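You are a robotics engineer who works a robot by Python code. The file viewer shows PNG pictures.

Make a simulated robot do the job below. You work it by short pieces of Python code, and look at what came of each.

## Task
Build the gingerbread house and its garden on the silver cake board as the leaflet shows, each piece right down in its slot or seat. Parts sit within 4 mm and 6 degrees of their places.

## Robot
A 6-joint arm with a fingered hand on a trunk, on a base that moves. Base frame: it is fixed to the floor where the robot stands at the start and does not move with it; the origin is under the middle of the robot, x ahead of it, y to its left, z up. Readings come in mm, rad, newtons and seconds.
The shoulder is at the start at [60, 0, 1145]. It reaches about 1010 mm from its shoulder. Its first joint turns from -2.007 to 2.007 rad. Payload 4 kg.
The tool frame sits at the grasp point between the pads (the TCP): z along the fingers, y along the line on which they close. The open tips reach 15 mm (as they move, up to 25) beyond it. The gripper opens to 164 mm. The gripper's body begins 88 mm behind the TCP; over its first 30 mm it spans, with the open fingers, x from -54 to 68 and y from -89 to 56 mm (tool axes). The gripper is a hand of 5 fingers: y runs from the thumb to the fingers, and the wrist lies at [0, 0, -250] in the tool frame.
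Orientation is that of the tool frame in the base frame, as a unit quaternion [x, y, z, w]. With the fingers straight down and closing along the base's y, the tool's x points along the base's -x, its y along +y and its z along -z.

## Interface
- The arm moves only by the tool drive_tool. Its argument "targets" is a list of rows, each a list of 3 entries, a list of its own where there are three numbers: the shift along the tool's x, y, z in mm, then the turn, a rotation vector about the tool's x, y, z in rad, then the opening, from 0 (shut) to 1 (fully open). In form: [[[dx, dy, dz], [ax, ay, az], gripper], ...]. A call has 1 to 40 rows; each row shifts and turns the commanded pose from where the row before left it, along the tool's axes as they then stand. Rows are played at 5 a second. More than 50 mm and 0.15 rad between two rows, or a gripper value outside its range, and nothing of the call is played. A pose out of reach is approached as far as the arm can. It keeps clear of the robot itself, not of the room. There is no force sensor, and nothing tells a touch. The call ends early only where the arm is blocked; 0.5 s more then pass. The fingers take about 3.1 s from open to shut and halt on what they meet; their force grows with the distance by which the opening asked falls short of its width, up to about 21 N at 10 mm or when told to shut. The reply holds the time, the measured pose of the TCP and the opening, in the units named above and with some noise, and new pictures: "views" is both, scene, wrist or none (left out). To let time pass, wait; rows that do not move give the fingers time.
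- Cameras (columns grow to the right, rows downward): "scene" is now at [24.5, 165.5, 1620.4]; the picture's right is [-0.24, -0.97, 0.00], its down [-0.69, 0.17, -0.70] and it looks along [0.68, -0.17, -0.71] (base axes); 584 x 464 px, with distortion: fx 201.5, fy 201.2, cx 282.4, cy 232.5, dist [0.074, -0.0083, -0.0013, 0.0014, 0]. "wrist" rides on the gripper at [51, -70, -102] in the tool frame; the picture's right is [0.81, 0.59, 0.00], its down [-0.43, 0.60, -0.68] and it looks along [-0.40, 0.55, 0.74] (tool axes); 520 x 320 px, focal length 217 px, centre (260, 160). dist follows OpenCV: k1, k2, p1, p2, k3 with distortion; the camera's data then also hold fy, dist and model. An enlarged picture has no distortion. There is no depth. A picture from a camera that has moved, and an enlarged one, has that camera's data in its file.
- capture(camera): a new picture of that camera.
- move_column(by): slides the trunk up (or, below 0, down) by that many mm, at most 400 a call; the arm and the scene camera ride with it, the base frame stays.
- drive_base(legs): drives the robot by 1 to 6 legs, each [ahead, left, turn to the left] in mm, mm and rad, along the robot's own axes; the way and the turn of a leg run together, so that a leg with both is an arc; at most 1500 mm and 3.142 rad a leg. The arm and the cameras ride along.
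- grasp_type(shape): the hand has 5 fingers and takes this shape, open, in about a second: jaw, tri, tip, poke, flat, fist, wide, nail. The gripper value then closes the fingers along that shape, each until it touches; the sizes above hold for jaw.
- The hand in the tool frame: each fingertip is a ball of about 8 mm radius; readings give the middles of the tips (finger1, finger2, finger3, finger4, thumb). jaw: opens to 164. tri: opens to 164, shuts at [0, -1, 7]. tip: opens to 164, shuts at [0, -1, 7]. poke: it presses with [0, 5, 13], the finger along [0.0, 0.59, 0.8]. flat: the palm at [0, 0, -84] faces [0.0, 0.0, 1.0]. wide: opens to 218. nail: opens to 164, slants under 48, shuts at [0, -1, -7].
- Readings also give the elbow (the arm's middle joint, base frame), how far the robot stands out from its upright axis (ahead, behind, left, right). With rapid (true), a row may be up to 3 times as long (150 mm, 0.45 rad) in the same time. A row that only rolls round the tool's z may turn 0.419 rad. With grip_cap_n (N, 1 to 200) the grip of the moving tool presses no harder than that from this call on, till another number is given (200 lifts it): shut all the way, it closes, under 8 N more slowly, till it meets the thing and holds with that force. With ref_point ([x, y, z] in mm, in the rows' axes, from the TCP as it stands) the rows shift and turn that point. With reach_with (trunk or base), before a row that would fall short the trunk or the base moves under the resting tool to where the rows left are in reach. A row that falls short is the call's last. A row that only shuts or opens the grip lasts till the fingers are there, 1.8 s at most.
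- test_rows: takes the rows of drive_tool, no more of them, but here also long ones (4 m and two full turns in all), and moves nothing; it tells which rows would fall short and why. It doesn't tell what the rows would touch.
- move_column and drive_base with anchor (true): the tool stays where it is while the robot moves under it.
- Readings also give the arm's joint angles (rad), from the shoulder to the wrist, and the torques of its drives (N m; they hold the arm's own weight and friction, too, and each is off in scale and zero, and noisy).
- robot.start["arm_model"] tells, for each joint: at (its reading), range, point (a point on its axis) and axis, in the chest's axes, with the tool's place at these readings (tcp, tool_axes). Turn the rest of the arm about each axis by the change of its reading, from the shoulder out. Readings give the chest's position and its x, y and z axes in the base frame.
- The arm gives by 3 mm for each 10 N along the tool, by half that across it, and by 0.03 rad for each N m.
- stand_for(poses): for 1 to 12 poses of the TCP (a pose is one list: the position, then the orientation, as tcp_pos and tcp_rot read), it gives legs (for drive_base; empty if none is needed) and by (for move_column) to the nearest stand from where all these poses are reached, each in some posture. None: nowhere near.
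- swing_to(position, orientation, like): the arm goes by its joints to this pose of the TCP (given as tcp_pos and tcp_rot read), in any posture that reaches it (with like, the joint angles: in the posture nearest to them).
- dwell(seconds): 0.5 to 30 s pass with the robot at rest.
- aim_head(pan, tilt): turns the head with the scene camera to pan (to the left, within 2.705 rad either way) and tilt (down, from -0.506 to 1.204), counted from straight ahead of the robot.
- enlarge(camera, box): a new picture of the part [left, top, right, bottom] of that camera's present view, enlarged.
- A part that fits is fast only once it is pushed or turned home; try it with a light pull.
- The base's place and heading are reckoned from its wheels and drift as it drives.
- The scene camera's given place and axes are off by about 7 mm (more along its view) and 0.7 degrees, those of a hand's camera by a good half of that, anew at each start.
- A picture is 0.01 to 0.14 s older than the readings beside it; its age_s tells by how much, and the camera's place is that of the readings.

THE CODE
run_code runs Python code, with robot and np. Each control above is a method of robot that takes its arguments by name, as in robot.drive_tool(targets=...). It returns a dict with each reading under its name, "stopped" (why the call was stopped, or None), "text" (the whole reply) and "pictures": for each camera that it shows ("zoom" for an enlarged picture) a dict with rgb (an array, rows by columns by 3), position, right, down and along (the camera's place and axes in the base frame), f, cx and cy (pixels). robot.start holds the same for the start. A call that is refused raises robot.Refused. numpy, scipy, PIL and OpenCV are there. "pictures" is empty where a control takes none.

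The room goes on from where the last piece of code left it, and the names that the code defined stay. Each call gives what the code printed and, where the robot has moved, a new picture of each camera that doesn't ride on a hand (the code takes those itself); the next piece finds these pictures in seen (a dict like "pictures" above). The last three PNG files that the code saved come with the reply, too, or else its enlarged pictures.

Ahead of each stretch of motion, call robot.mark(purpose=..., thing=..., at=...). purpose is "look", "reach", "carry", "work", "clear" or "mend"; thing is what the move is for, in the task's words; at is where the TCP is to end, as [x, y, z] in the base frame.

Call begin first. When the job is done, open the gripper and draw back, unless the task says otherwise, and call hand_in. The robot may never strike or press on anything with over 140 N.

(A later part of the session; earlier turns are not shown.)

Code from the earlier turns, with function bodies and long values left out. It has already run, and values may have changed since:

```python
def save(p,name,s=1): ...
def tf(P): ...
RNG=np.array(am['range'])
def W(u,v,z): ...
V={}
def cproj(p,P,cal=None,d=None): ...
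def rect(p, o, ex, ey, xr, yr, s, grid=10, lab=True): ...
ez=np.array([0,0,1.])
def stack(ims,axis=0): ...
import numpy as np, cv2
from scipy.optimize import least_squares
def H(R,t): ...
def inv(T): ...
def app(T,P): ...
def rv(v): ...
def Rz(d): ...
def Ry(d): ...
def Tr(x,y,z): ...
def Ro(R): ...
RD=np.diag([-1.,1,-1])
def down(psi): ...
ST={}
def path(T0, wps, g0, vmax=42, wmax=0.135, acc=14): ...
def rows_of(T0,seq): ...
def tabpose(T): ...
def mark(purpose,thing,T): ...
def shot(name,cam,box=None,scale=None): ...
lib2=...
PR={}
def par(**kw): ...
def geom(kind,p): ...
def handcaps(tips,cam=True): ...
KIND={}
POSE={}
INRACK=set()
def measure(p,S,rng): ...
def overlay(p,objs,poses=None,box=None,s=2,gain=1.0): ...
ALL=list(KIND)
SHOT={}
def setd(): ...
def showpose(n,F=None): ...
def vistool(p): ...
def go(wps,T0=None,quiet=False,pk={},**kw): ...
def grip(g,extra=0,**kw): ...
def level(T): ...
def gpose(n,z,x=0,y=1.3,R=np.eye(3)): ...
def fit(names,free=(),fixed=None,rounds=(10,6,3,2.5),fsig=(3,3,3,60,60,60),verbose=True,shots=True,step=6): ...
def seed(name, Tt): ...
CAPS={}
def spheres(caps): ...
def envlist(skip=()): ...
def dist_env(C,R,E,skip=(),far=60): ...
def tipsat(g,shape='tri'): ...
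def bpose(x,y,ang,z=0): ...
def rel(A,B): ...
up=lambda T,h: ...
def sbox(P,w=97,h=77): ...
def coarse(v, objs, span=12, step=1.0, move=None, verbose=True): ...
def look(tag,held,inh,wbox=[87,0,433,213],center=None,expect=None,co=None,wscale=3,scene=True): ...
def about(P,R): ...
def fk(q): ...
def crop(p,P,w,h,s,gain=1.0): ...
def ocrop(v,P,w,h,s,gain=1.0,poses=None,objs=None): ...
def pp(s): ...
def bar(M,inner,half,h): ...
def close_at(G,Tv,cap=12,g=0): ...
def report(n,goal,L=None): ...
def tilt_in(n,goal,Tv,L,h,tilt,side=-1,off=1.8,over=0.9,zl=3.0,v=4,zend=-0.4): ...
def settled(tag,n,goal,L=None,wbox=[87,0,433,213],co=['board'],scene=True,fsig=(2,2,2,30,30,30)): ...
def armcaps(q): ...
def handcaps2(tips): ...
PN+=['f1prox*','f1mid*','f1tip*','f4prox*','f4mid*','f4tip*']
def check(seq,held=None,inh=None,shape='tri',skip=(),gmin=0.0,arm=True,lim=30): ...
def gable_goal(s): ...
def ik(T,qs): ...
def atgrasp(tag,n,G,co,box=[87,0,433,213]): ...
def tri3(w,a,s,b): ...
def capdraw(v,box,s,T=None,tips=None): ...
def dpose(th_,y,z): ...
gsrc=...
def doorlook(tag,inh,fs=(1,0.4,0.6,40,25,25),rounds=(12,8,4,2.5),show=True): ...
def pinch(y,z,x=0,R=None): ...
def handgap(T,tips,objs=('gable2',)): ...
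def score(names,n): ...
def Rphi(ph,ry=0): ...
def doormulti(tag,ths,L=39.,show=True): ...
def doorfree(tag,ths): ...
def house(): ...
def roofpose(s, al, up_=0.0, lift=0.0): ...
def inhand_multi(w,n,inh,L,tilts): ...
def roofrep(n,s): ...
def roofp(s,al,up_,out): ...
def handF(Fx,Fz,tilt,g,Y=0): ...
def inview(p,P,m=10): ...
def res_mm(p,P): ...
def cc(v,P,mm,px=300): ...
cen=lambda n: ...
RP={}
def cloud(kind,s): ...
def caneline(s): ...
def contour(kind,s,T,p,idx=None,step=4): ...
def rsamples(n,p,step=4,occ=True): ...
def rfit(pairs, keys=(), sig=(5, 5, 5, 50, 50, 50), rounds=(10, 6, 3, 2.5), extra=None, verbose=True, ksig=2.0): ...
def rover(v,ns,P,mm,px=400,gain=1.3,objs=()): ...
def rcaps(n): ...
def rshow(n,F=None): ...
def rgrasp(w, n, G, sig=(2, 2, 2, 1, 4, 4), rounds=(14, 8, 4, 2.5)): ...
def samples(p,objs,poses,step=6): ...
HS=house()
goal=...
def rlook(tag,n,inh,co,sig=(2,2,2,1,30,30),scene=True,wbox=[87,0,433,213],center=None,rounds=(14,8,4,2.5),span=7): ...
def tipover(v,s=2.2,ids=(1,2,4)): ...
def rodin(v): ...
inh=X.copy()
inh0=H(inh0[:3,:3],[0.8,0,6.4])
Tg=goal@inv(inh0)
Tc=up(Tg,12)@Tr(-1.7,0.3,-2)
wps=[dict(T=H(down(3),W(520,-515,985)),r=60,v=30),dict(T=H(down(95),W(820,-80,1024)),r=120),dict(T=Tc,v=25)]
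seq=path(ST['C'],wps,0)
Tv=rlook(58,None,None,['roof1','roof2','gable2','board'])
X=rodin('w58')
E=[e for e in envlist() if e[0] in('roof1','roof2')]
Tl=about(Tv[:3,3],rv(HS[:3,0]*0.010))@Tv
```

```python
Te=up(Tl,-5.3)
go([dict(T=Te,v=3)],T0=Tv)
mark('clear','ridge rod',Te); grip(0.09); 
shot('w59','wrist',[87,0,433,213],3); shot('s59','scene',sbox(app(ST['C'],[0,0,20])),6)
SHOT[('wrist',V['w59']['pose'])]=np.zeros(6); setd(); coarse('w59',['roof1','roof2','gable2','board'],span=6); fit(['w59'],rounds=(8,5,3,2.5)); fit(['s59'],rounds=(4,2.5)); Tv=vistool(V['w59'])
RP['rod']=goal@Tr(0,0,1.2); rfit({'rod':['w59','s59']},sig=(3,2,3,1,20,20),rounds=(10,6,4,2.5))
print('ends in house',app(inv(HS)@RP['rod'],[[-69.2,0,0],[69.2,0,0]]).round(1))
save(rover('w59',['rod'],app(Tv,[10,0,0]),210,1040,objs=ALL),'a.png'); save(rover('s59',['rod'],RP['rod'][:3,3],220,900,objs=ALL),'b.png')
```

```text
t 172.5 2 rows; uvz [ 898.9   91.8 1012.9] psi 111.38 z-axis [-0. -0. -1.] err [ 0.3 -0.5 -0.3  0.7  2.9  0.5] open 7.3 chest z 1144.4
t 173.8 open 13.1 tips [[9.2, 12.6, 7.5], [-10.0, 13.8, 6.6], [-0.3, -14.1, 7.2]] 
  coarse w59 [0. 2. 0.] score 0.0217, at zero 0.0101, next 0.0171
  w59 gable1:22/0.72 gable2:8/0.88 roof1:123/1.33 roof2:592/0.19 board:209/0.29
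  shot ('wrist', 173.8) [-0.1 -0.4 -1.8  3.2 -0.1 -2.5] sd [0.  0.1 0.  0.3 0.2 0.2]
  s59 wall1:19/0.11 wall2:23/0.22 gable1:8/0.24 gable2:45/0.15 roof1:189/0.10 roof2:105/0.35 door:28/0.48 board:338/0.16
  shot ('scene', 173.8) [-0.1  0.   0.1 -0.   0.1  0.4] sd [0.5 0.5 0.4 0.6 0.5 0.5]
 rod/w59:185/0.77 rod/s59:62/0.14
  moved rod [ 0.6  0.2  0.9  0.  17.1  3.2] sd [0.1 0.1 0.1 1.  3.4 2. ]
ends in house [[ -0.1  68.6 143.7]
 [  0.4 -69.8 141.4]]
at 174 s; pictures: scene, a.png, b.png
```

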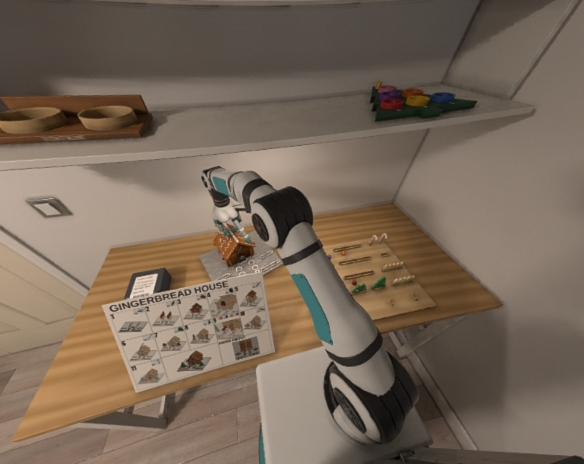

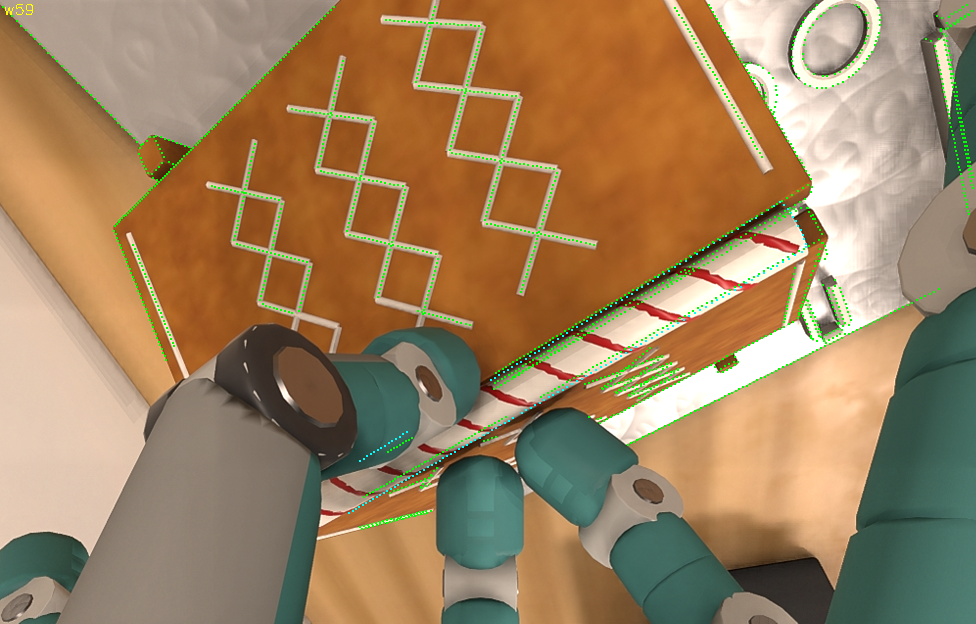

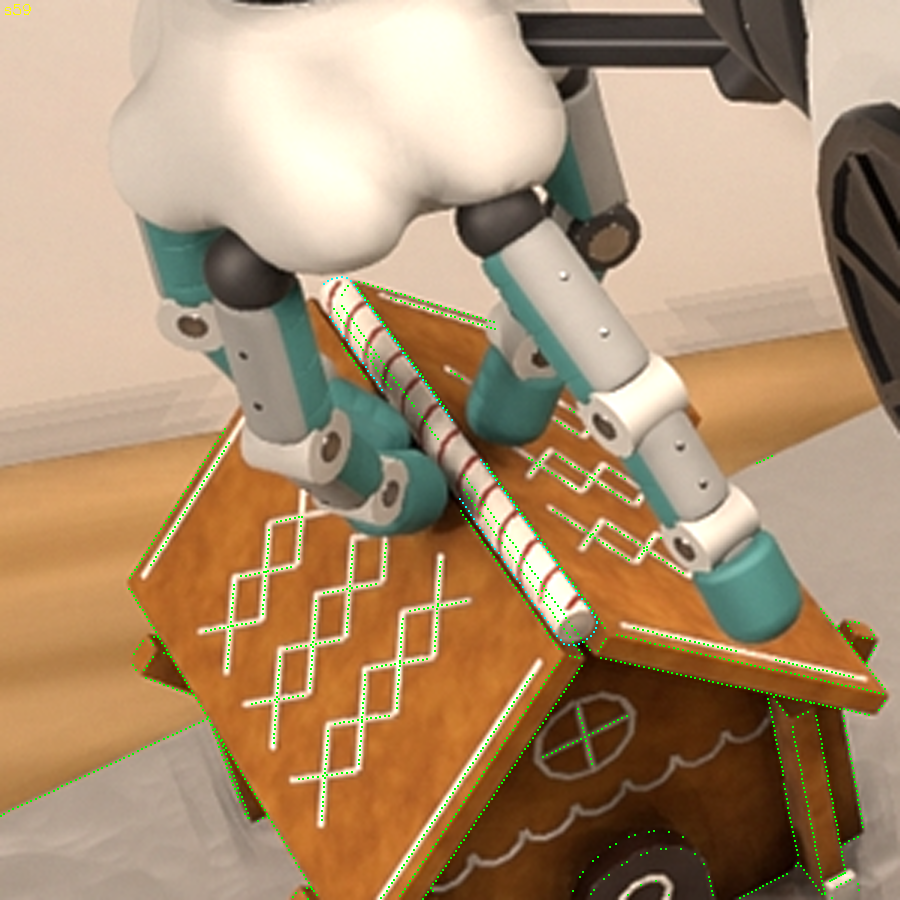

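```python
RP['rod']=goal@Tr(0,0,3.0); rfit({'rod':['w59','s59']},sig=(3,2,3,1,20,20),rounds=(4,3,2.5))
print('ends in house',app(inv(HS)@RP['rod'],[[-69.2,0,0],[69.2,0,0]]).round(1)); rcaps('rod')
save(rover('w59',['rod'],app(Tv,[40,0,10]),100,1040,objs=[]),'a.png')
print({k:round(v,2) for k,v in PR.items() if k[0]=='t' or 'tree' in k or k in('rht','ra','rb','rc','rcv','rsw','bz')})
for n in INRACK: showpose(n)
Pt=POSE['tb1'][:3,3]
save(stack([rect(V['w2'],POSE[n][:3,3]+POSE[n][:3,1]*(3.4 if tf(POSE[n][:3,1])[0]<0 else -3.4),POSE[n][:3,0],ez,(-40,40),(-5,95),6) for n in('tb2','tt2')],1),'b.png')
```

```text
rod/w59:212/0.50 rod/s59:59/0.23
  moved rod [ 0.5 -0.  -0.7 -0.   1.5 -3.6] sd [0.1 0.1 0.1 1.  3.3 2.1]
ends in house [[  0.2  68.7 142.9]
 [ -0.3 -69.7 142.7]]
{'t': np.float64(6.83), 'tsw': np.float64(4.18), 'tc': np.float64(2.37), 'tL': np.float64(29.9), 'tx1': np.float64(18.33), 'tz1': np.float64(31.66), 'tx2': np.float64(24.56), 'tx3': np.float64(12.29), 'tz2': np.float64(55.48), 'tx4': np.float64(17.46), 'tH': np.float64(86.76), 'td': np.float64(28.89), 'tx5': np.float64(12.87), 'tbH': np.float64(54.88), 'tbd': np.float64(27.4), 'ra': np.float64(3.97), 'rb': np.float64(8.15), 'rc': np.float64(1.47), 'rcv': np.float64(1.88), 'rsw': np.float64(3.92), 'Xtree': np.float64(111.67), 'Ytree': np.float64(-94.48), 'Mtree': np.float64(18.51), 'Rtree': np.float64(11.31), 'Itree': np.float64(30.61), 'rht': np.float64(7.09), 'tz0': np.float64(13.03), 'bz': np.float64(-1.95)}
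fence1 [ 653.36 -578.53  849.85] yaw,rx,ry [-89.84   0.03   0.02]
tt2 [ 583.68 -469.04  849.83] yaw,rx,ry [-90.     0.04   0.01]
tb1 [ 583.77 -214.82  849.83] yaw,rx,ry [-90.06  -0.02  -0.02]
tt1 [ 583.7  -299.52  849.87] yaw,rx,ry [-90.05  -0.01   0.  ]
fence2 [ 583.5  -578.67  849.84] yaw,rx,ry [-90.     0.03  -0.  ]
tb2 [ 583.66 -384.26  849.85] yaw,rx,ry [-90.03  -0.02  -0.01]
at 174 s; pictures: a.png, b.png
```

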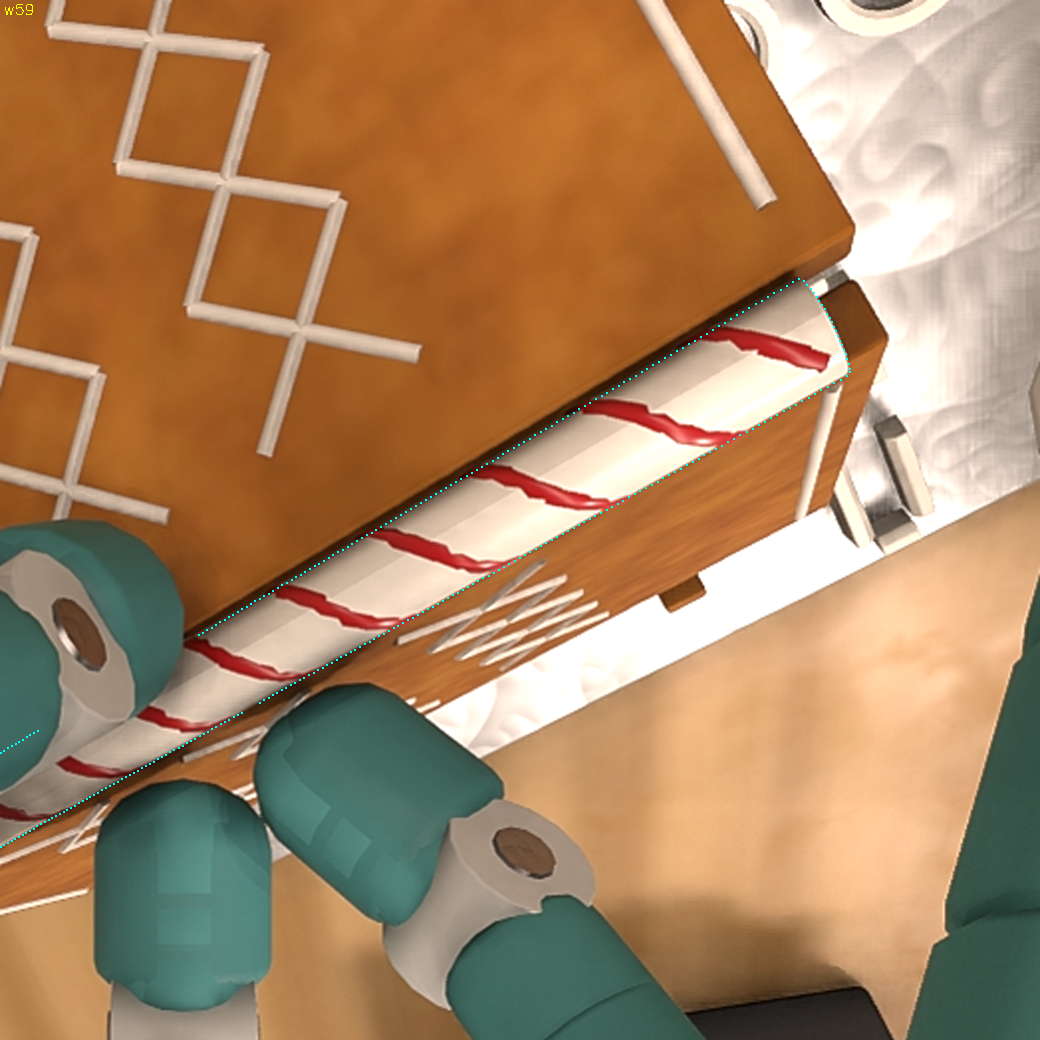

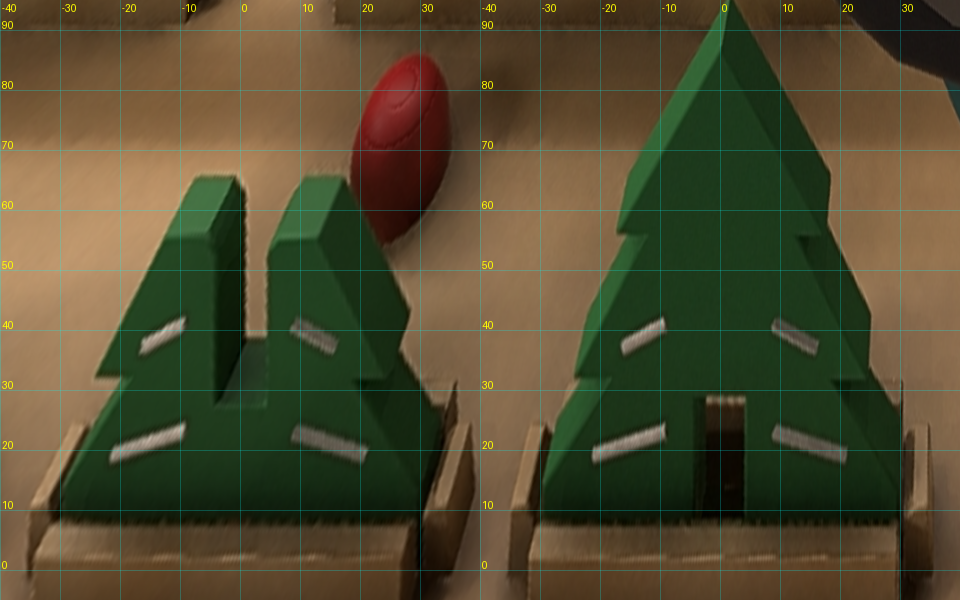

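```python
def gaps(T,g,held,shape='tri',extra=()):
    E=envlist((held,)+tuple(extra)); tp=tipsat(g,shape)
    out={}
    for creep in (0,1):
        if creep and shape=='tri': tp=tp.copy(); tp[0]=[92,-29.5,3]; tp[3]=[-92,-29.5,3]
        C,R,L=spheres(handcaps(tp)); d,w=dist_env(app(T,C),R,E,(held,)+tuple(extra))
        for di,wi,li in zip(d,w,L):
            if wi!='-' and di<out.get(wi,(99,))[0]: out[wi]=(di,PN[li])
    q,e=ik(T,ST['q']); C,R,L=spheres(armcaps(q)); d,w=dist_env(C,R,E,far=99); i=d.argmin()
    return ' '.join('%s/%s %.0f'%(b,k,a) for k,(a,b) in sorted(out.items(),key=lambda x:x[1][0]) if a<20)+' | arm %s %.0f q5 %.2f q6 %.2f q7 %.2f'%(w[i],d[i],q[4],q[5],q[6])
for side in (1,-1):
    goal=bpose(side*PR['Xtree'],PR['Ytree'],0)
    for x,z,lean in ((0,20,0),(10,19,0),(10,19,6),(0,20,8)):
        T=goal@Tr(side*x,0,z+6.5)@about([0,0,-6.5],Ry(side*lean))@Ro(RD)@Tr(0,0.7,0)
        print(side,x,z,lean,gaps(T,0.12,'tb1'))
print(tabpose(gpose('tb1',26.5,y=0.7)), gaps(gpose('tb1',26.5,y=0.7),0.2,'tb1'))
print(tabpose(gpose('tb2',26.5,y=0.7)), gaps(gpose('tb2',26.5,y=0.7),0.2,'tb2'))
```

```text
1 0 20 0 f2prox/gable2 -8 f2tip/board 7 f2prox/roof2 20 | arm shelf2 78 q5 0.00 q6 0.82 q7 -0.17
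1 10 19 0 f2prox/gable2 1 f3tip/board 6 | arm shelf2 77 q5 0.00 q6 0.82 q7 -0.19
1 10 19 6 f3tip/board 5 f2prox/gable2 6 f4tip/table 16 | arm shelf2 73 q5 0.14 q6 0.86 q7 -0.32
1 0 20 8 f2prox/gable2 -3 f3tip/board 5 f4tip/table 14 | arm shelf2 73 q5 0.18 q6 0.87 q7 -0.35
-1 0 20 0 f3prox/gable2 -9 f2tip/board 6 | arm - 99 q5 0.00 q6 0.83 q7 0.21
-1 10 19 0 f3prox/gable2 1 f2tip/board 6 | arm leaflet 98 q5 0.00 q6 0.83 q7 0.23
-1 10 19 6 f2tip/board 5 f3prox/gable2 6 f1tip/table 16 | arm leaflet 90 q5 -0.13 q6 0.87 q7 0.36
-1 0 20 8 f3prox/gable2 -3 f2tip/board 5 f1tip/table 14 | arm leaflet 91 q5 -0.17 q6 0.89 q7 0.38
uvz [ 584.5 -214.8  876.3] psi -0.06 z-axis [ 0.  0. -1.] f4prox/tt1 10 f2tip/rack 11 f1tip/table 18 | arm - 99 q5 0.00 q6 0.41 q7 -0.16
uvz [ 584.4 -384.3  876.3] psi -0.03 z-axis [ 0.  0. -1.] f3tip/red 7 f1prox/tt1 10 f4prox/tt2 10 thtip/rack 11 | arm - 99 q5 0.01 q6 0.48 q7 -0.62
at 174 s; pictures: none, as the robot has not moved
```

```python
def treegrasp(n,side,x=12,z=19.5,lean=5):
    F=level(POSE[n]); 
    if tf(F[:3,0])[1]>0: F=F@Ro(Rz(180))
    return F@Tr(side*x,0,z+6.5)@about([0,0,-6.5],Ry(side*lean))@Ro(RD)@Tr(0,0.7,0)
n='tb1'; G=treegrasp(n,-1); print(tabpose(G),gaps(G,0.18,n))
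Gc=G@Tr(0,-1.5,-1)
T1=Tr(*(HS[:3,:3]@[0,-12,14]))@Tv
wps=[dict(T=T1,r=6,g=0.14,v=12),dict(T=H(down(90),W(790,20,1028)),r=60,g=0.18),dict(T=H(Gc[:3,:3],W(592,-195,975)),r=70),dict(T=up(Gc,40),r=20),dict(T=Gc,v=14)]
seq=path(Tv,wps,ST['g']); check(seq)
```

```text
uvz [ 584.5 -202.3  875.8] psi -0.06 z-axis [-0.   -0.09 -1.  ] f2tip/rack 9 f1tip/table 9 f4mid/tt1 14 | arm - 99 q5 -0.22 q6 0.41 q7 0.16
hand 22 rows: f3tip/rod 7@3, f3mid/rod 22@4, f4tip*/tt1 17@17, f3tip/tb1 6@19, f2tip/tb1 5@20, f3tip/tb1 5@21
arm 22 rows: shelf 24@0, shelf2 21@2
joint 22 rows: j6 0.19@0, j4 0.02@19
at 174 s; pictures: none, as the robot has not moved
```

```python
print(RNG[3])
for h in (0,20,40,60,80,100,130): print(h,ik(up(Gc,h),ST['q'])[0].round(2), ik(Tr(*W(20,30,h))@Gc,ST['q'])[0][3].round(2))
print(robot.test_rows(targets=rows_of(Tv,seq))['text'])
```

```text
[0.03 2.57]
0 [ 0.05  0.2   0.    2.54 -0.22  0.41  0.16] 2.48
20 [ 0.05  0.13  0.    2.54 -0.19  0.47  0.13] 2.48
40 [ 0.05  0.07  0.    2.54 -0.17  0.54  0.1 ] 2.48
60 [ 0.05  0.    0.    2.53 -0.15  0.6   0.08] 2.47
80 [ 0.05 -0.05  0.    2.52 -0.14  0.67  0.07] 2.47
100 [ 0.05 -0.11  0.    2.51 -0.13  0.74  0.05] 2.45
130 [ 0.05 -0.18  0.    2.48 -0.12  0.83  0.04] 2.43
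every row is in reach
fingertips at the last pose, as now bent (base frame): [[559.0, 27.0, 873.0], [626.0, -57.0, 869.0], [631.0, -75.0, 871.0], [606.0, -179.0, 892.0], [601.0, -72.0, 870.0]]
at 174 s; pictures: scene
```

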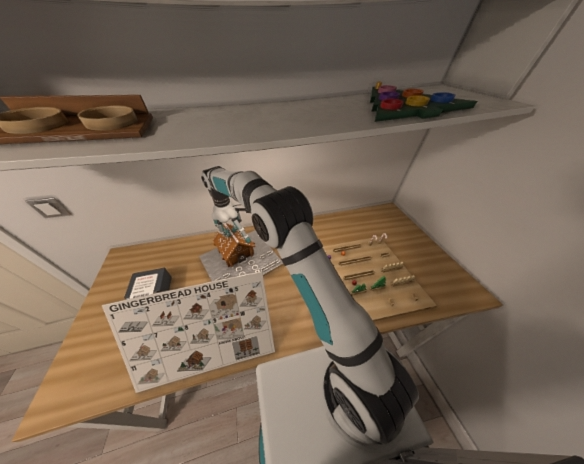

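```python
wps=[dict(T=T1,r=6,g=0.14,v=12),dict(T=H(down(90),W(790,20,1028)),r=60,g=0.2),dict(T=H(Gc[:3,:3],W(590,-197,985)),r=70,g=0.24),dict(T=up(Gc,45),r=20),dict(T=Gc,v=14)]
seq=path(Tv,wps,ST['g']); check(seq)
mark('reach','tree base',G); go(wps,T0=Tv)
Tv=atgrasp(60,n,G,[n])
save(overlay(V['w60'],ALL+list(INRACK) if n not in ALL else ALL,s=1,gain=1.3),'a.png')
```

```text
hand 23 rows: f3tip/rod 7@3, f3tip/roof2 19@4, f1tip/leaflet 28@11, f4tip*/tt1 17@18, f3tip/tb1 9@20, f1tip*/table 8@22
arm 23 rows: shelf 24@0, shelf2 20@2
joint 23 rows: j6 0.19@0, j4 0.02@20
t 178.8 23 rows; uvz [ 584.9 -205.8  878.5] psi 0.20 z-axis [-0.01 -0.08 -1.  ] err [-3.8  1.9 -1.4  4.9  3.9 -5.1] open 37.1 chest z 1145.5
  coarse w60 [-2. -1. -1.] score 0.0216, at zero 0.0045, next 0.0186
  w60 tb1:174/0.34
  shot ('wrist', 178.8) [ 1.6  1.2 -0.2 -2.2 -0.3  2.4] sd [0.3 0.4 0.2 3.  2.2 1.4]
grasp offset [-1.4  1.1 -2.6  2.2  3.7 -2. ]
at 179 s; pictures: scene, a.png
```

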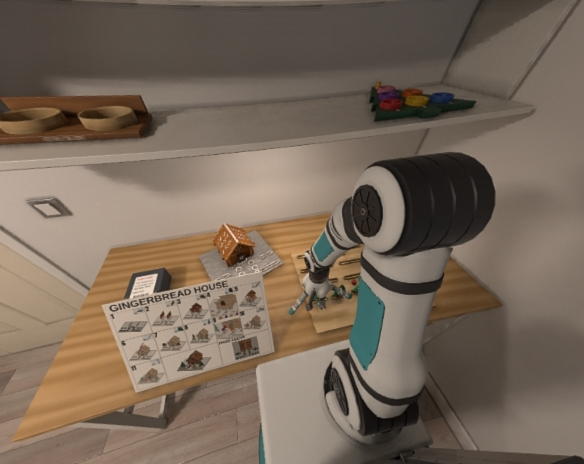

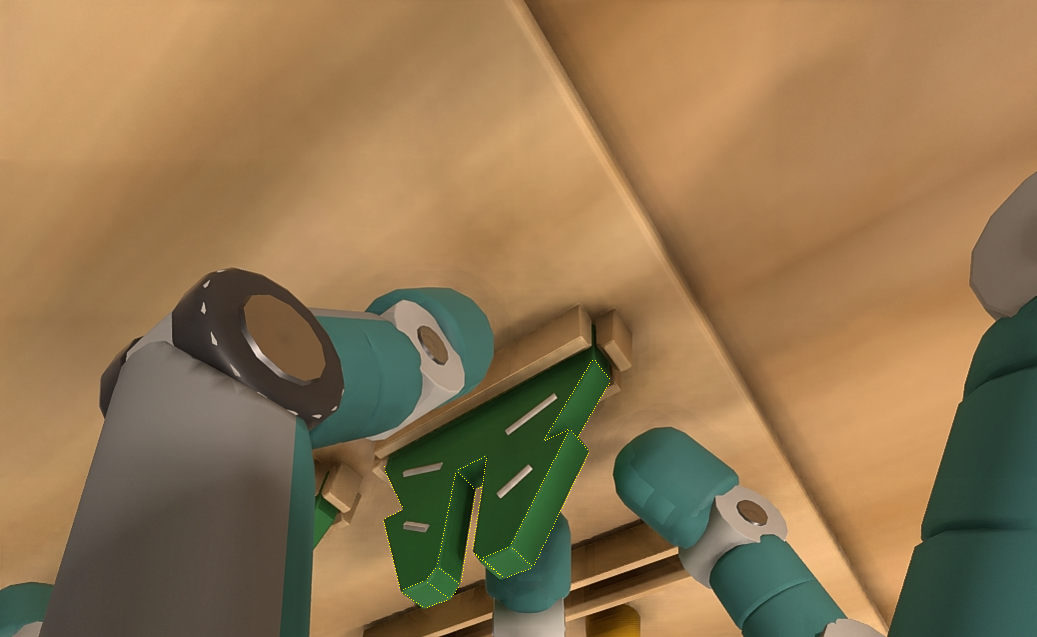

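```python
close_at(G,Tv,cap=12)
if tf(POSE[n][:3,0])[1]>0: POSE[n]=POSE[n]@Ro(Rz(180))
inh=inv(G)@POSE[n]; INRACK.discard(n)
goal=bpose(-PR['Xtree'],PR['Ytree'],0); Tg=goal@inv(inh); print(tabpose(Tg))
wps=[dict(T=up(G,16),r=6,v=8),dict(T=Tr(*W(5,55,75))@G,r=40,v=25),dict(T=Tr(*(HS[:3,:3]@[130,-65,55]))@Tg,r=70),dict(T=Tr(*(HS[:3,:3]@[-3,-20,35]))@Tg,r=25,v=30),dict(T=up(Tg,13),v=12)]
seq=path(ST['C'],wps,0); check(seq,held=n,inh=inh)
```

```text
t 180.7 open 5.1 tips [[6.4, 10.5, 6.6], [-6.8, 9.6, 7.0], [-0.5, -9.8, 5.9]] 
uvz [767.  172.3 884.5] psi 21.60 z-axis [ 0.03 -0.08 -1.  ]
hand 20 rows: f4mid*/tt1 13@0, f4tip*/tt1 15@2, cam/leaflet -2@8, f3prox/roof1 13@14, f3mid/roof1 17@15, f3prox/gable2 12@19
arm 20 rows: 
joint 20 rows: j4 0.03@1
part 20 rows: rack 7@0, board 6@19
at 181 s; pictures: scene
```

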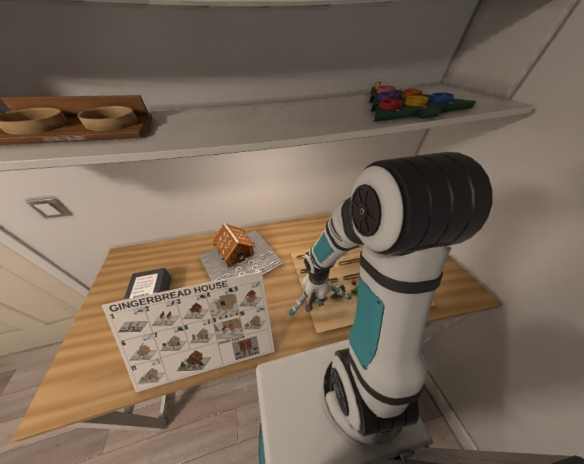

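```python
def bshift(T,x,y,z): return Tr(*(HS[:3,:3]@[x,y,z]))@T
wps=[dict(T=up(G,16),r=6,v=8),dict(T=Tr(*W(8,45,72))@G,r=35,v=25),dict(T=bshift(Tg,260,-55,55),r=70),dict(T=bshift(Tg,30,-45,42),r=30),dict(T=bshift(Tg,-3,-8,26),r=12,v=25),dict(T=up(Tg,13),v=12)]
seq=path(ST['C'],wps,0); check(seq,held=n,inh=inh,lim=45)
```

```text
hand 21 rows: f4mid*/tt1 13@0, f4tip*/tt1 14@2, f4tip/tt1 22@3, f2prox/roof2 24@12, f3prox/roof2 21@14, f3prox/roof1 20@15, f3mid/roof1 19@17, f3prox/gable2 12@20
arm 21 rows: 
joint 21 rows: j4 0.03@1
part 21 rows: rack 7@0, board 6@20
at 181 s; pictures: none, as the robot has not moved
```

```python
mark('carry','tree base',Tg); go(wps)
Tv=look(61,n,inh,co=['board','gable2','wall1','roof1'],center=POSE['board'][:3,3]+HS[:3,:3]@[-70,-70,40])
report(n,goal,29.9); print('inh change',rel(inh,inv(Tv)@POSE[n]).round(1))
save(overlay(V['w61'],ALL,s=1,gain=1.0),'a.png'); save(overlay(V['s61'],ALL,s=1.7,gain=1.1),'b.png')
```

```text
t 185.5 21 rows; uvz [765.5 171.  894.4] psi 21.81 z-axis [ 0.03 -0.08 -1.  ] err [-0.4 -1.8  3.2  2.9  1.8 -4. ] open 5.8 chest z 1143.9
  coarse w61 [ 0.  2. -3.] score 0.0239, at zero 0.0122, next 0.0184
  w61 tb1:63/0.41 gable2:6/0.77 board:841/0.24
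  s61 tb1:24/0.79 board:47/0.18
  moved tb1 [  1.1   2.1  -0.3  41.5 -23.3  21.5] sd [0.2 0.2 0.5 5.  6.5 7.3]
  shot ('scene', 185.5) [-0.1  0.   0.1  0.1 -0.1 -0. ] sd [0.6 0.6 0.7 0.7 0.6 1. ]
  shot ('wrist', 185.5) [-2.1  1.8 -0.7  1.8 -0.6 -2.3] sd [0.1 0.2 0.1 1.1 0.7 0.7]
vis-cmd [-0.8 -2.6  2.6 -0.  -0.1 -4.5] vis-read [-0.4 -0.7 -0.6 -2.9 -1.9 -0.5]
part in goal frame [  2.13  -0.39  10.12  41.06 -23.89  25.93]
ends [[-27.75, -1.15, 9.39], [32.01, 0.37, 10.85]]
inh change [  1.1   2.2  -0.4  41.4 -23.9  21.5]
at 186 s; pictures: scene, a.png, b.png
```

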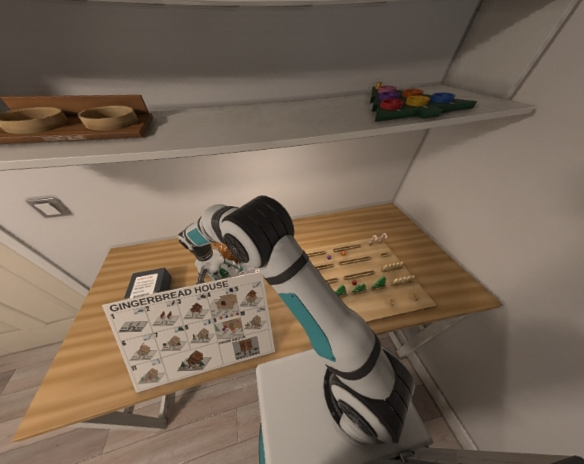

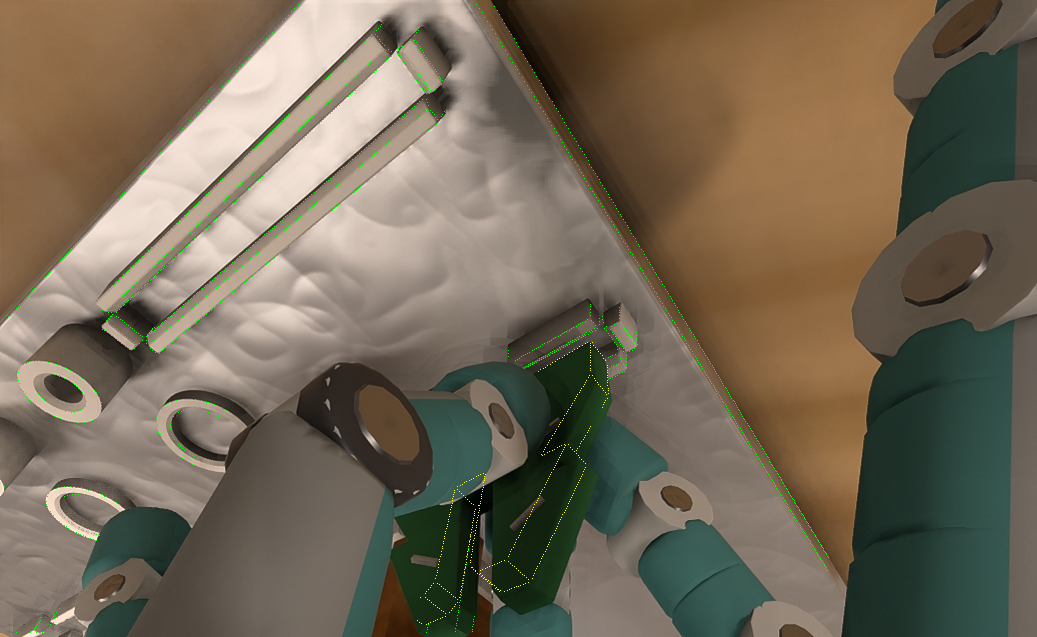

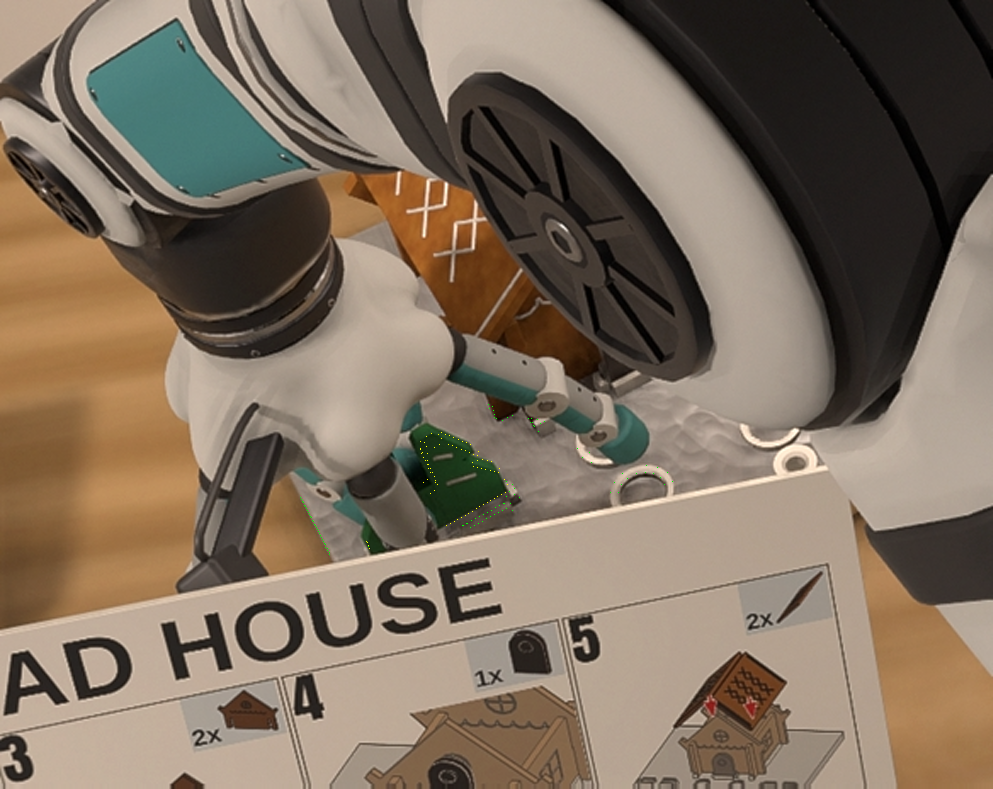

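```python
print(lib2[lib2.find('def prep'):][:400])
gsrc=gsrc.replace("""        el=[(I4,mirror(h),t/2)]
    elif kind=='fence':""","""        el=[(I4,mirror(h),t/2)]
        for y in (-yi,yi):
            for sg in (1,-1): ice+=poly_lines([(sg*9.8,p['ia']),(sg*20.5,p['ib'])],y)+poly_lines([(sg*9.6,p['ic']),(sg*15.8,p['id'])],y)
    elif kind=='fence':""")
par(ia=(22.5,2),ib=(18.7,2),ic=(40.2,2),id=(36.7,2)); exec(gsrc)
# calibrate the icing marks on the sharp rack picture
keep=POSE[n].copy(); POSE[n]=G@inh
for it in range(3):
    S,m,w=measure(V['w60'],samples(V['w60'],[n],POSE,step=3),6); k=S[:,3]>0; S,m=S[k],m[k]
    def f(x):
        sg=geom('tbase',dict(PR,ia=x[0],ib=x[1],ic=x[2],id=x[3]))[0][S[:,1].astype(int)]; X=app(POSE[n],sg[:,0]+S[:,2:3]*(sg[:,1]-sg[:,0]))
        return ((cproj(V['w60'],X)-m)*S[:,4:6]).sum(1)
    s=least_squares(f,[PR[k] for k in('ia','ib','ic','id')],loss='soft_l1'); PR.update(zip(('ia','ib','ic','id'),s.x))
print(s.x,len(S),np.median(abs(s.fun))); POSE[n]=keep
shot('w61b','wrist',[174,80,347,280],3); setd()
save(np.clip(V['w61b']['rgb']*2.2,0,255).astype(np.uint8),'a.png',1.6)
```

```text
    R,o=campose(p); h,w=p['rgb'].shape[:2]; G={k:geom(k,PR) for k in set(KIND[n] for 
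[23.32 19.75 41.02 37.52] 43 0.13921860005618653
at 186 s; pictures: a.png
```

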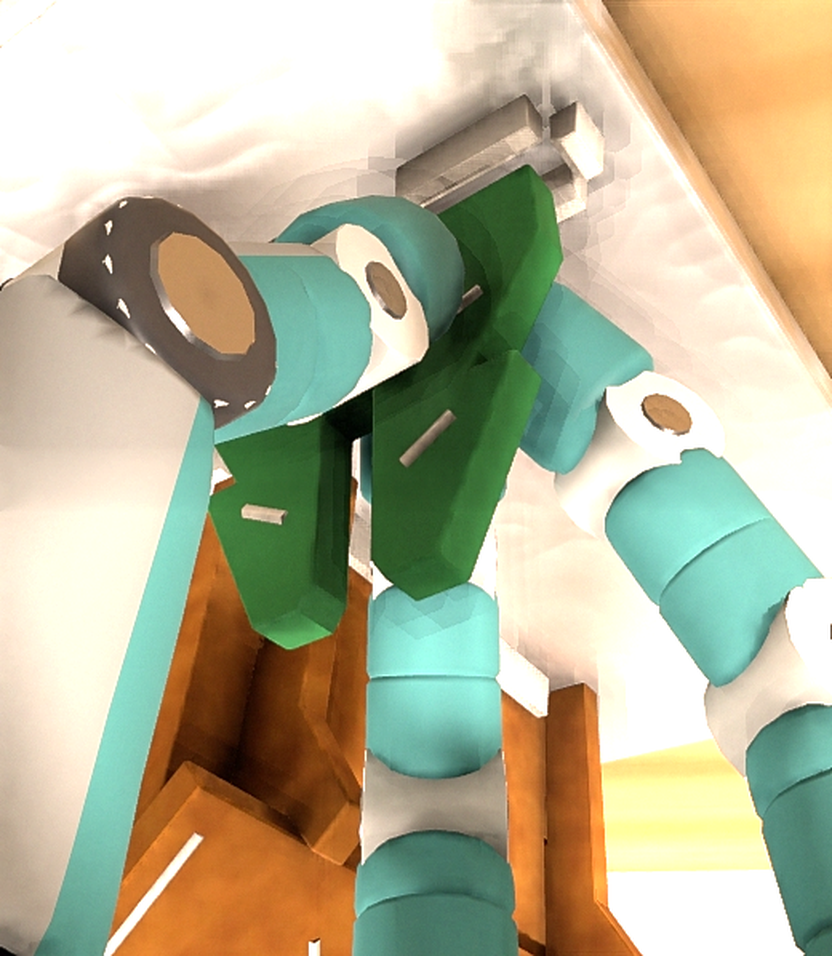

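```python
inh1=inhand_multi('w61b',n,inh,19.5,(-9,-7,-5,-3,-1,1))
POSE[n]=Tv@inh1
fit(['w61','w61b','s61'],free=[n],rounds=(4,3,2.5),fsig=(2,1,2,40,40,40)); Tv=vistool(V['w61']); report(n,goal,29.9); inh1=inv(Tv)@POSE[n]
print('pinch point in tool',app(inh1,[-12,0,19.5]).round(1))
save(overlay(V['w61b'],ALL,s=1.7,gain=2.0),'a.png'); save(ocrop.__call__(V['s61'],ALL,app(POSE[n],[0,0,20]),160,160,5) if False else overlay(V['s61'],ALL,box=[170,200,370,360],s=5,gain=1.5),'b.png')
```

```text
in hand [np.float64(0.69), np.float64(0.69), np.float64(0.68), np.float64(0.21), np.float64(0.21), np.float64(0.2)] [ -0.5   1.2   2.6 -85.4 -45.4 -20.3]
  w61 tb1:185/0.48 board:841/0.25
  w61b tb1:192/0.48 wall1:24/0.65 gable1:72/0.61 gable2:30/0.25 roof1:17/0.88 board:169/0.49
  s61 tb1:36/0.28 board:47/0.21
  moved tb1 [-0.  -0.   0.2  6.  -5.7  0.1] sd [0.1 0.1 0.1 3.  2.7 2.6]
  shot ('scene', 185.5) [ 0.1  0.   0.1 -0.  -0.1 -0. ] sd [0.6 0.6 0.7 0.7 0.6 1. ]
  shot ('wrist', 185.5) [-2.1  1.8 -0.7  1.7 -0.6 -2.7] sd [0.1 0.1 0.  0.6 0.4 0.3]
part in goal frame [  1.39  -3.02  13.4  -79.7  -51.44 -15.37]
ends [[-28.47, -2.63, 11.84], [31.24, -3.42, 14.95]]
pinch point in tool [0.4 0.6 4.3]
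at 186 s; pictures: a.png, b.png
```

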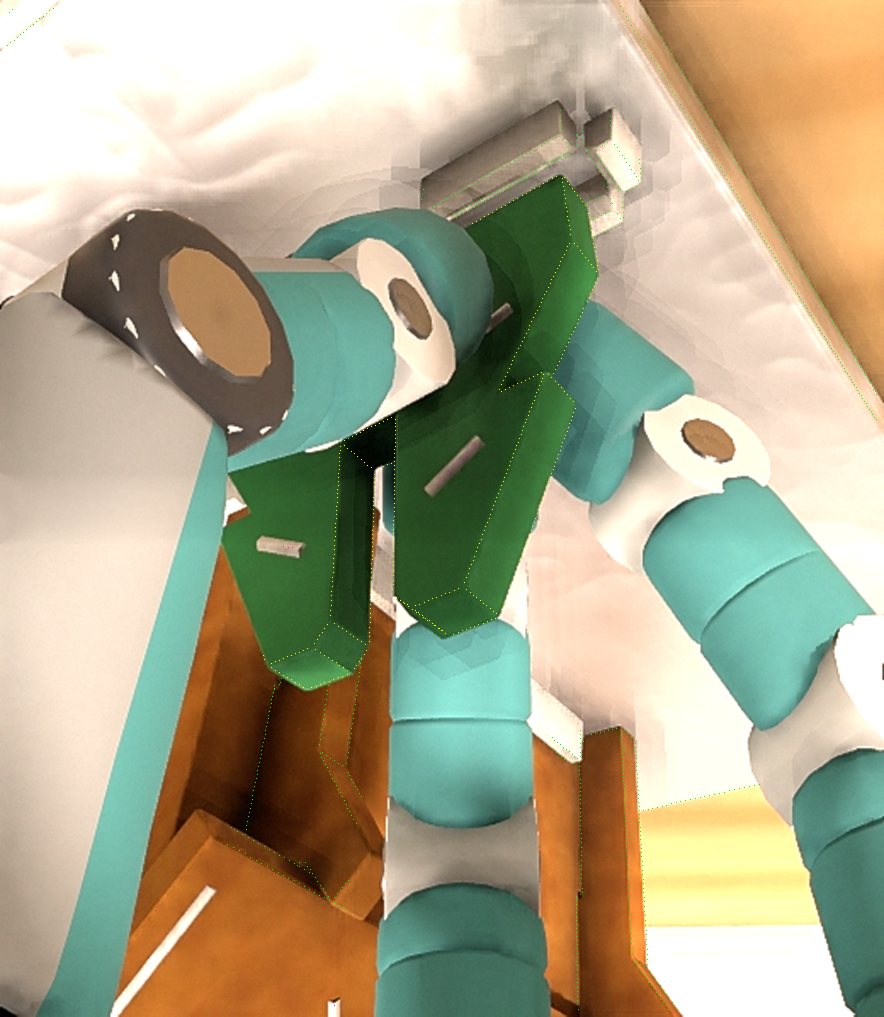

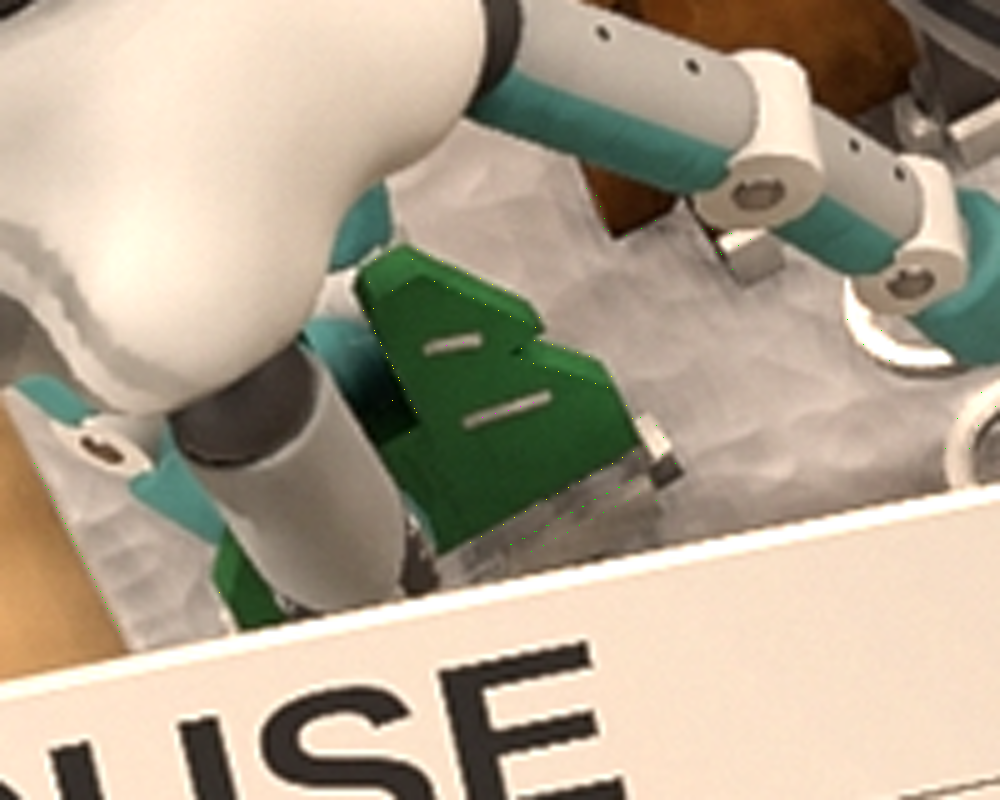

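```python
wps,inh=tilt_in(n,goal,Tv,29.9,7.1,0.09,side=-1,off=1.6,over=0.7)
seq=path(Tv,wps,0); check(seq,held=n,inh=inh); print(tabpose(wps[-1]['T'])); print(gaps(wps[-1]['T'],0.13,n))
```

```text
hand 14 rows: f3prox/gable2 12@0, thtip/board 1@13
arm 14 rows: 
joint 14 rows: 
part 14 rows: board 0@6
uvz [765.7 171.2 881.9] psi 22.63 z-axis [ 0.09 -0.   -1.  ]
f2tip/board 4 f3prox/gable2 5 f1tip/table 18 | arm leaflet 81 q5 -0.08 q6 0.72 q7 0.30
at 186 s; pictures: none, as the robot has not moved
```

```python
go(wps,T0=Tv)
def look2(tag,n,inh,co,L,tilts=(-2,0,2),center=None,wbox=[87,0,433,260],scene=True):
    w,s='w%s'%tag,'s%s'%tag; shot(w,'wrist',wbox,3)
    if scene: shot(s,'scene',sbox(app(ST['C'],[0,0,10]) if center is None else center),6)
    SHOT[('wrist',V[w]['pose'])]=np.zeros(6); setd(); POSE[n]=vistool(V[w])@inh; coarse(w,co,span=6)
    fx=[k for k in KIND if k!=n]; fit([w],fixed=fx,rounds=(8,5,3),verbose=False)
    i1=inhand_multi(w,n,inh,L,tilts); POSE[n]=vistool(V[w])@i1
    if scene: fit([s],fixed=fx,rounds=(4,2.5),verbose=False)
    fit([w]+[s]*scene,free=[n],rounds=(4,3,2.5),fsig=(2,1,2,40,40,40)); Tv=vistool(V[w])
    print('vis-cmd',rel(ST['C'],Tv).round(1),'vis-read',rel(ST['T'],Tv).round(1)); return Tv
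Tv=look2(62,n,inh,['board','gable2','wall1'],17.3); report(n,goal,29.9)
save(overlay(V['w62'],ALL,box=[250,150,800,780],s=1.6,gain=1.8),'a.png')
```

```text
t 188.8 14 rows; uvz [765.1 172.2 882.5] psi 22.74 z-axis [ 0.09 -0.01 -1.  ] err [ 1.2 -0.1 -0.7  5.3 -8.1 -2. ] open 5.8 chest z 1143.9
  coarse w62 [ 0.  1. -1.] score 0.0243, at zero 0.0110, next 0.0191
  in hand [np.float64(0.78), np.float64(0.78), np.float64(0.77)] [  0.1   0.    0.4 -27.5  -9.5  -6.1]
  w62 tb1:175/0.38 wall1:10/0.13 gable1:42/0.73 gable2:31/0.27 board:890/0.23
  s62 tb1:19/0.27 board:28/0.15
  moved tb1 [-0.  -0.  -0.1 -3.5  2.8 -0.1] sd [0.2 0.2 0.2 5.8 4.3 3.2]
  shot ('scene', 188.8) [ 0.1  0.   0.1 -0.   0.2 -0.1] sd [0.6 0.6 0.7 0.7 0.7 1. ]
  shot ('wrist', 188.8) [-0.8  0.8 -0.7  1.7 -1.9 -0.9] sd [0.1 0.1 0.1 0.5 0.4 0.4]
vis-cmd [ 0.3  1.  -0.2  4.2 -6.3 -0.1] vis-read [-0.9  1.1  0.5 -1.1  1.7  1.9]
part in goal frame [ -0.23   0.35   0.26 -35.17 -13.04  -6.92]
ends [[-30.12, 0.55, -0.13], [29.67, 0.15, 0.65]]
at 189 s; pictures: scene, a.png
```

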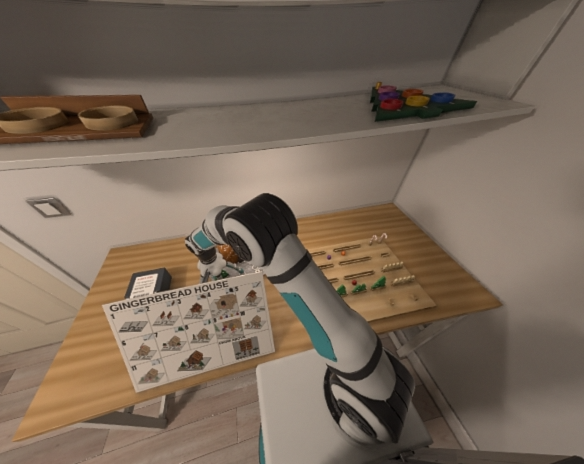

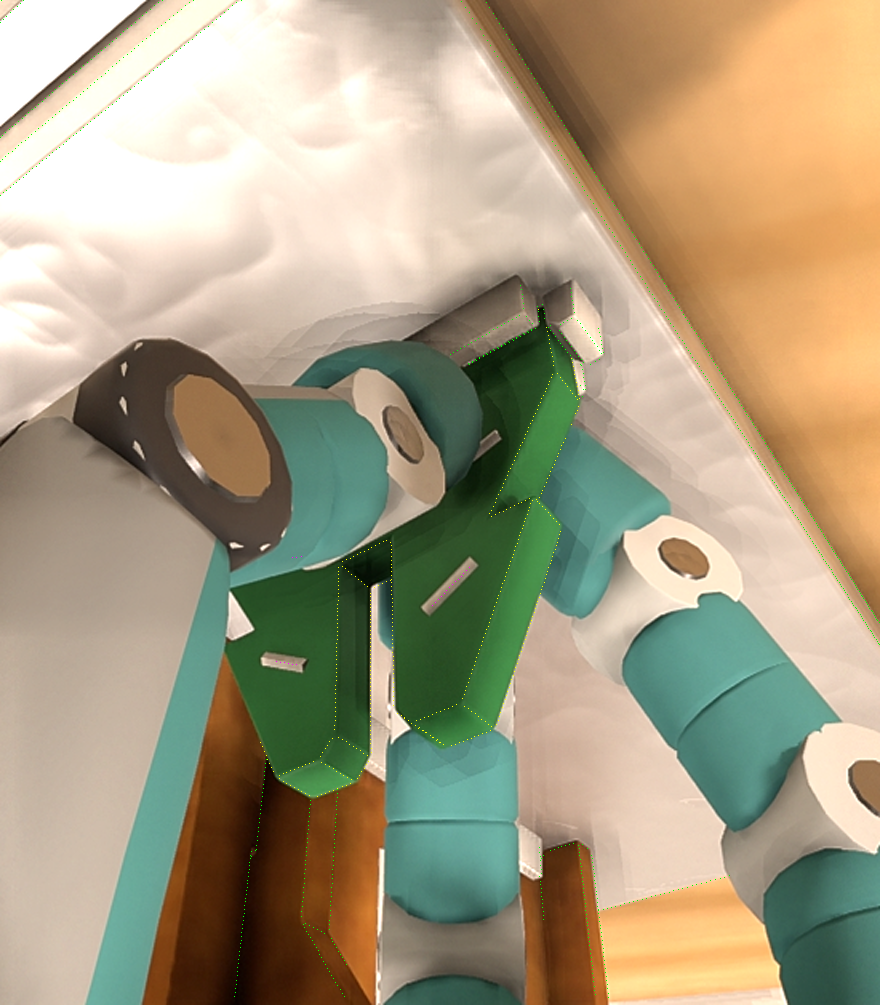

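```python
mark('clear','tree base',ST['C']); grip(0.14)
Tv=settled(63,n,goal,29.9,wbox=[87,0,433,260],co=['board','gable2','wall1'],fsig=(2,2,2,50,30,30))
save(overlay(V['w63'],ALL,box=[250,150,800,780],s=1.6,gain=1.8),'a.png')
n2='tb2'; G=treegrasp(n2,1); print(tabpose(G),gaps(G,0.19,n2))
Gc=G@Tr(0,-1.5,0)
wps=[dict(T=bshift(Tv,-4,1.5,8),r=4,g=0.19,v=10),dict(T=bshift(Tv,-6,0,52),r=12,v=25),dict(T=H(down(21),(bshift(Tv,30,-42,78))[:3,3]),r=30),dict(T=H(down(15),(bshift(Tv,260,-50,95))[:3,3]),r=80),dict(T=H(Gc[:3,:3],W(590,-390,1000)),r=70),dict(T=up(Gc,55),r=20),dict(T=Gc,v=14)]
seq=path(Tv,wps,ST['g']); check(seq)
```

```text
t 190.3 open 24.0 tips [[10.5, 16.6, 5.9], [-10.1, 16.1, 6.1], [0.2, -19.5, 5.8]] 
  coarse w63 [0. 1. 0.] score 0.0235, at zero 0.0110, next 0.0188
  w63 tb1:211/0.34 wall1:23/0.25 gable1:50/0.63 gable2:35/0.27 board:782/0.21
  s63 tb1:17/0.16 board:51/0.23
  moved tb1 [-0.1  0.2 -1.1 27.1 10.1  6.6] sd [0.1 0.2 0.2 3.6 2.5 2.9]
  shot ('scene', 190.3) [ 0.   0.   0.1  0.   0.1 -0.2] sd [0.6 0.6 0.7 0.7 0.7 1. ]
  shot ('wrist', 190.3) [-0.4  0.3 -0.6 -0.  -3.7 -2.3] sd [0.1 0.1 0.1 0.6 0.5 0.5]
part in goal frame [-0.33  0.56 -0.88 -8.12 -2.9  -0.33]
ends [[-30.23, 0.57, -0.97], [29.57, 0.55, -0.8]]
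vis-cmd [ 0.8  0.7 -0.1  3.6 -9.1 -0.4]
uvz [ 584.3 -396.8  875.8] psi -0.03 z-axis [ 0.    0.09 -1.  ] f2tip/red 5 f4tip/rack 5 f4prox/tt2 6 f1mid/tt1 14 | arm - 99 q5 0.13 q6 0.57 q7 -0.80
hand 26 rows: f3prox/gable2 8@0, f3tip/tb1 7@1, f3mid/roof1 20@3, f3prox/roof1 11@5, f2mid/roof1 18@6, f2prox/roof2 11@7, f4tip*/tt2 17@20, f2tip/tb2 6@23, f3tip/tb2 6@24, f4tip*/rack 3@25
arm 26 rows: 
joint 26 rows: j4 0.30@23
at 190 s; pictures: scene, a.png
```

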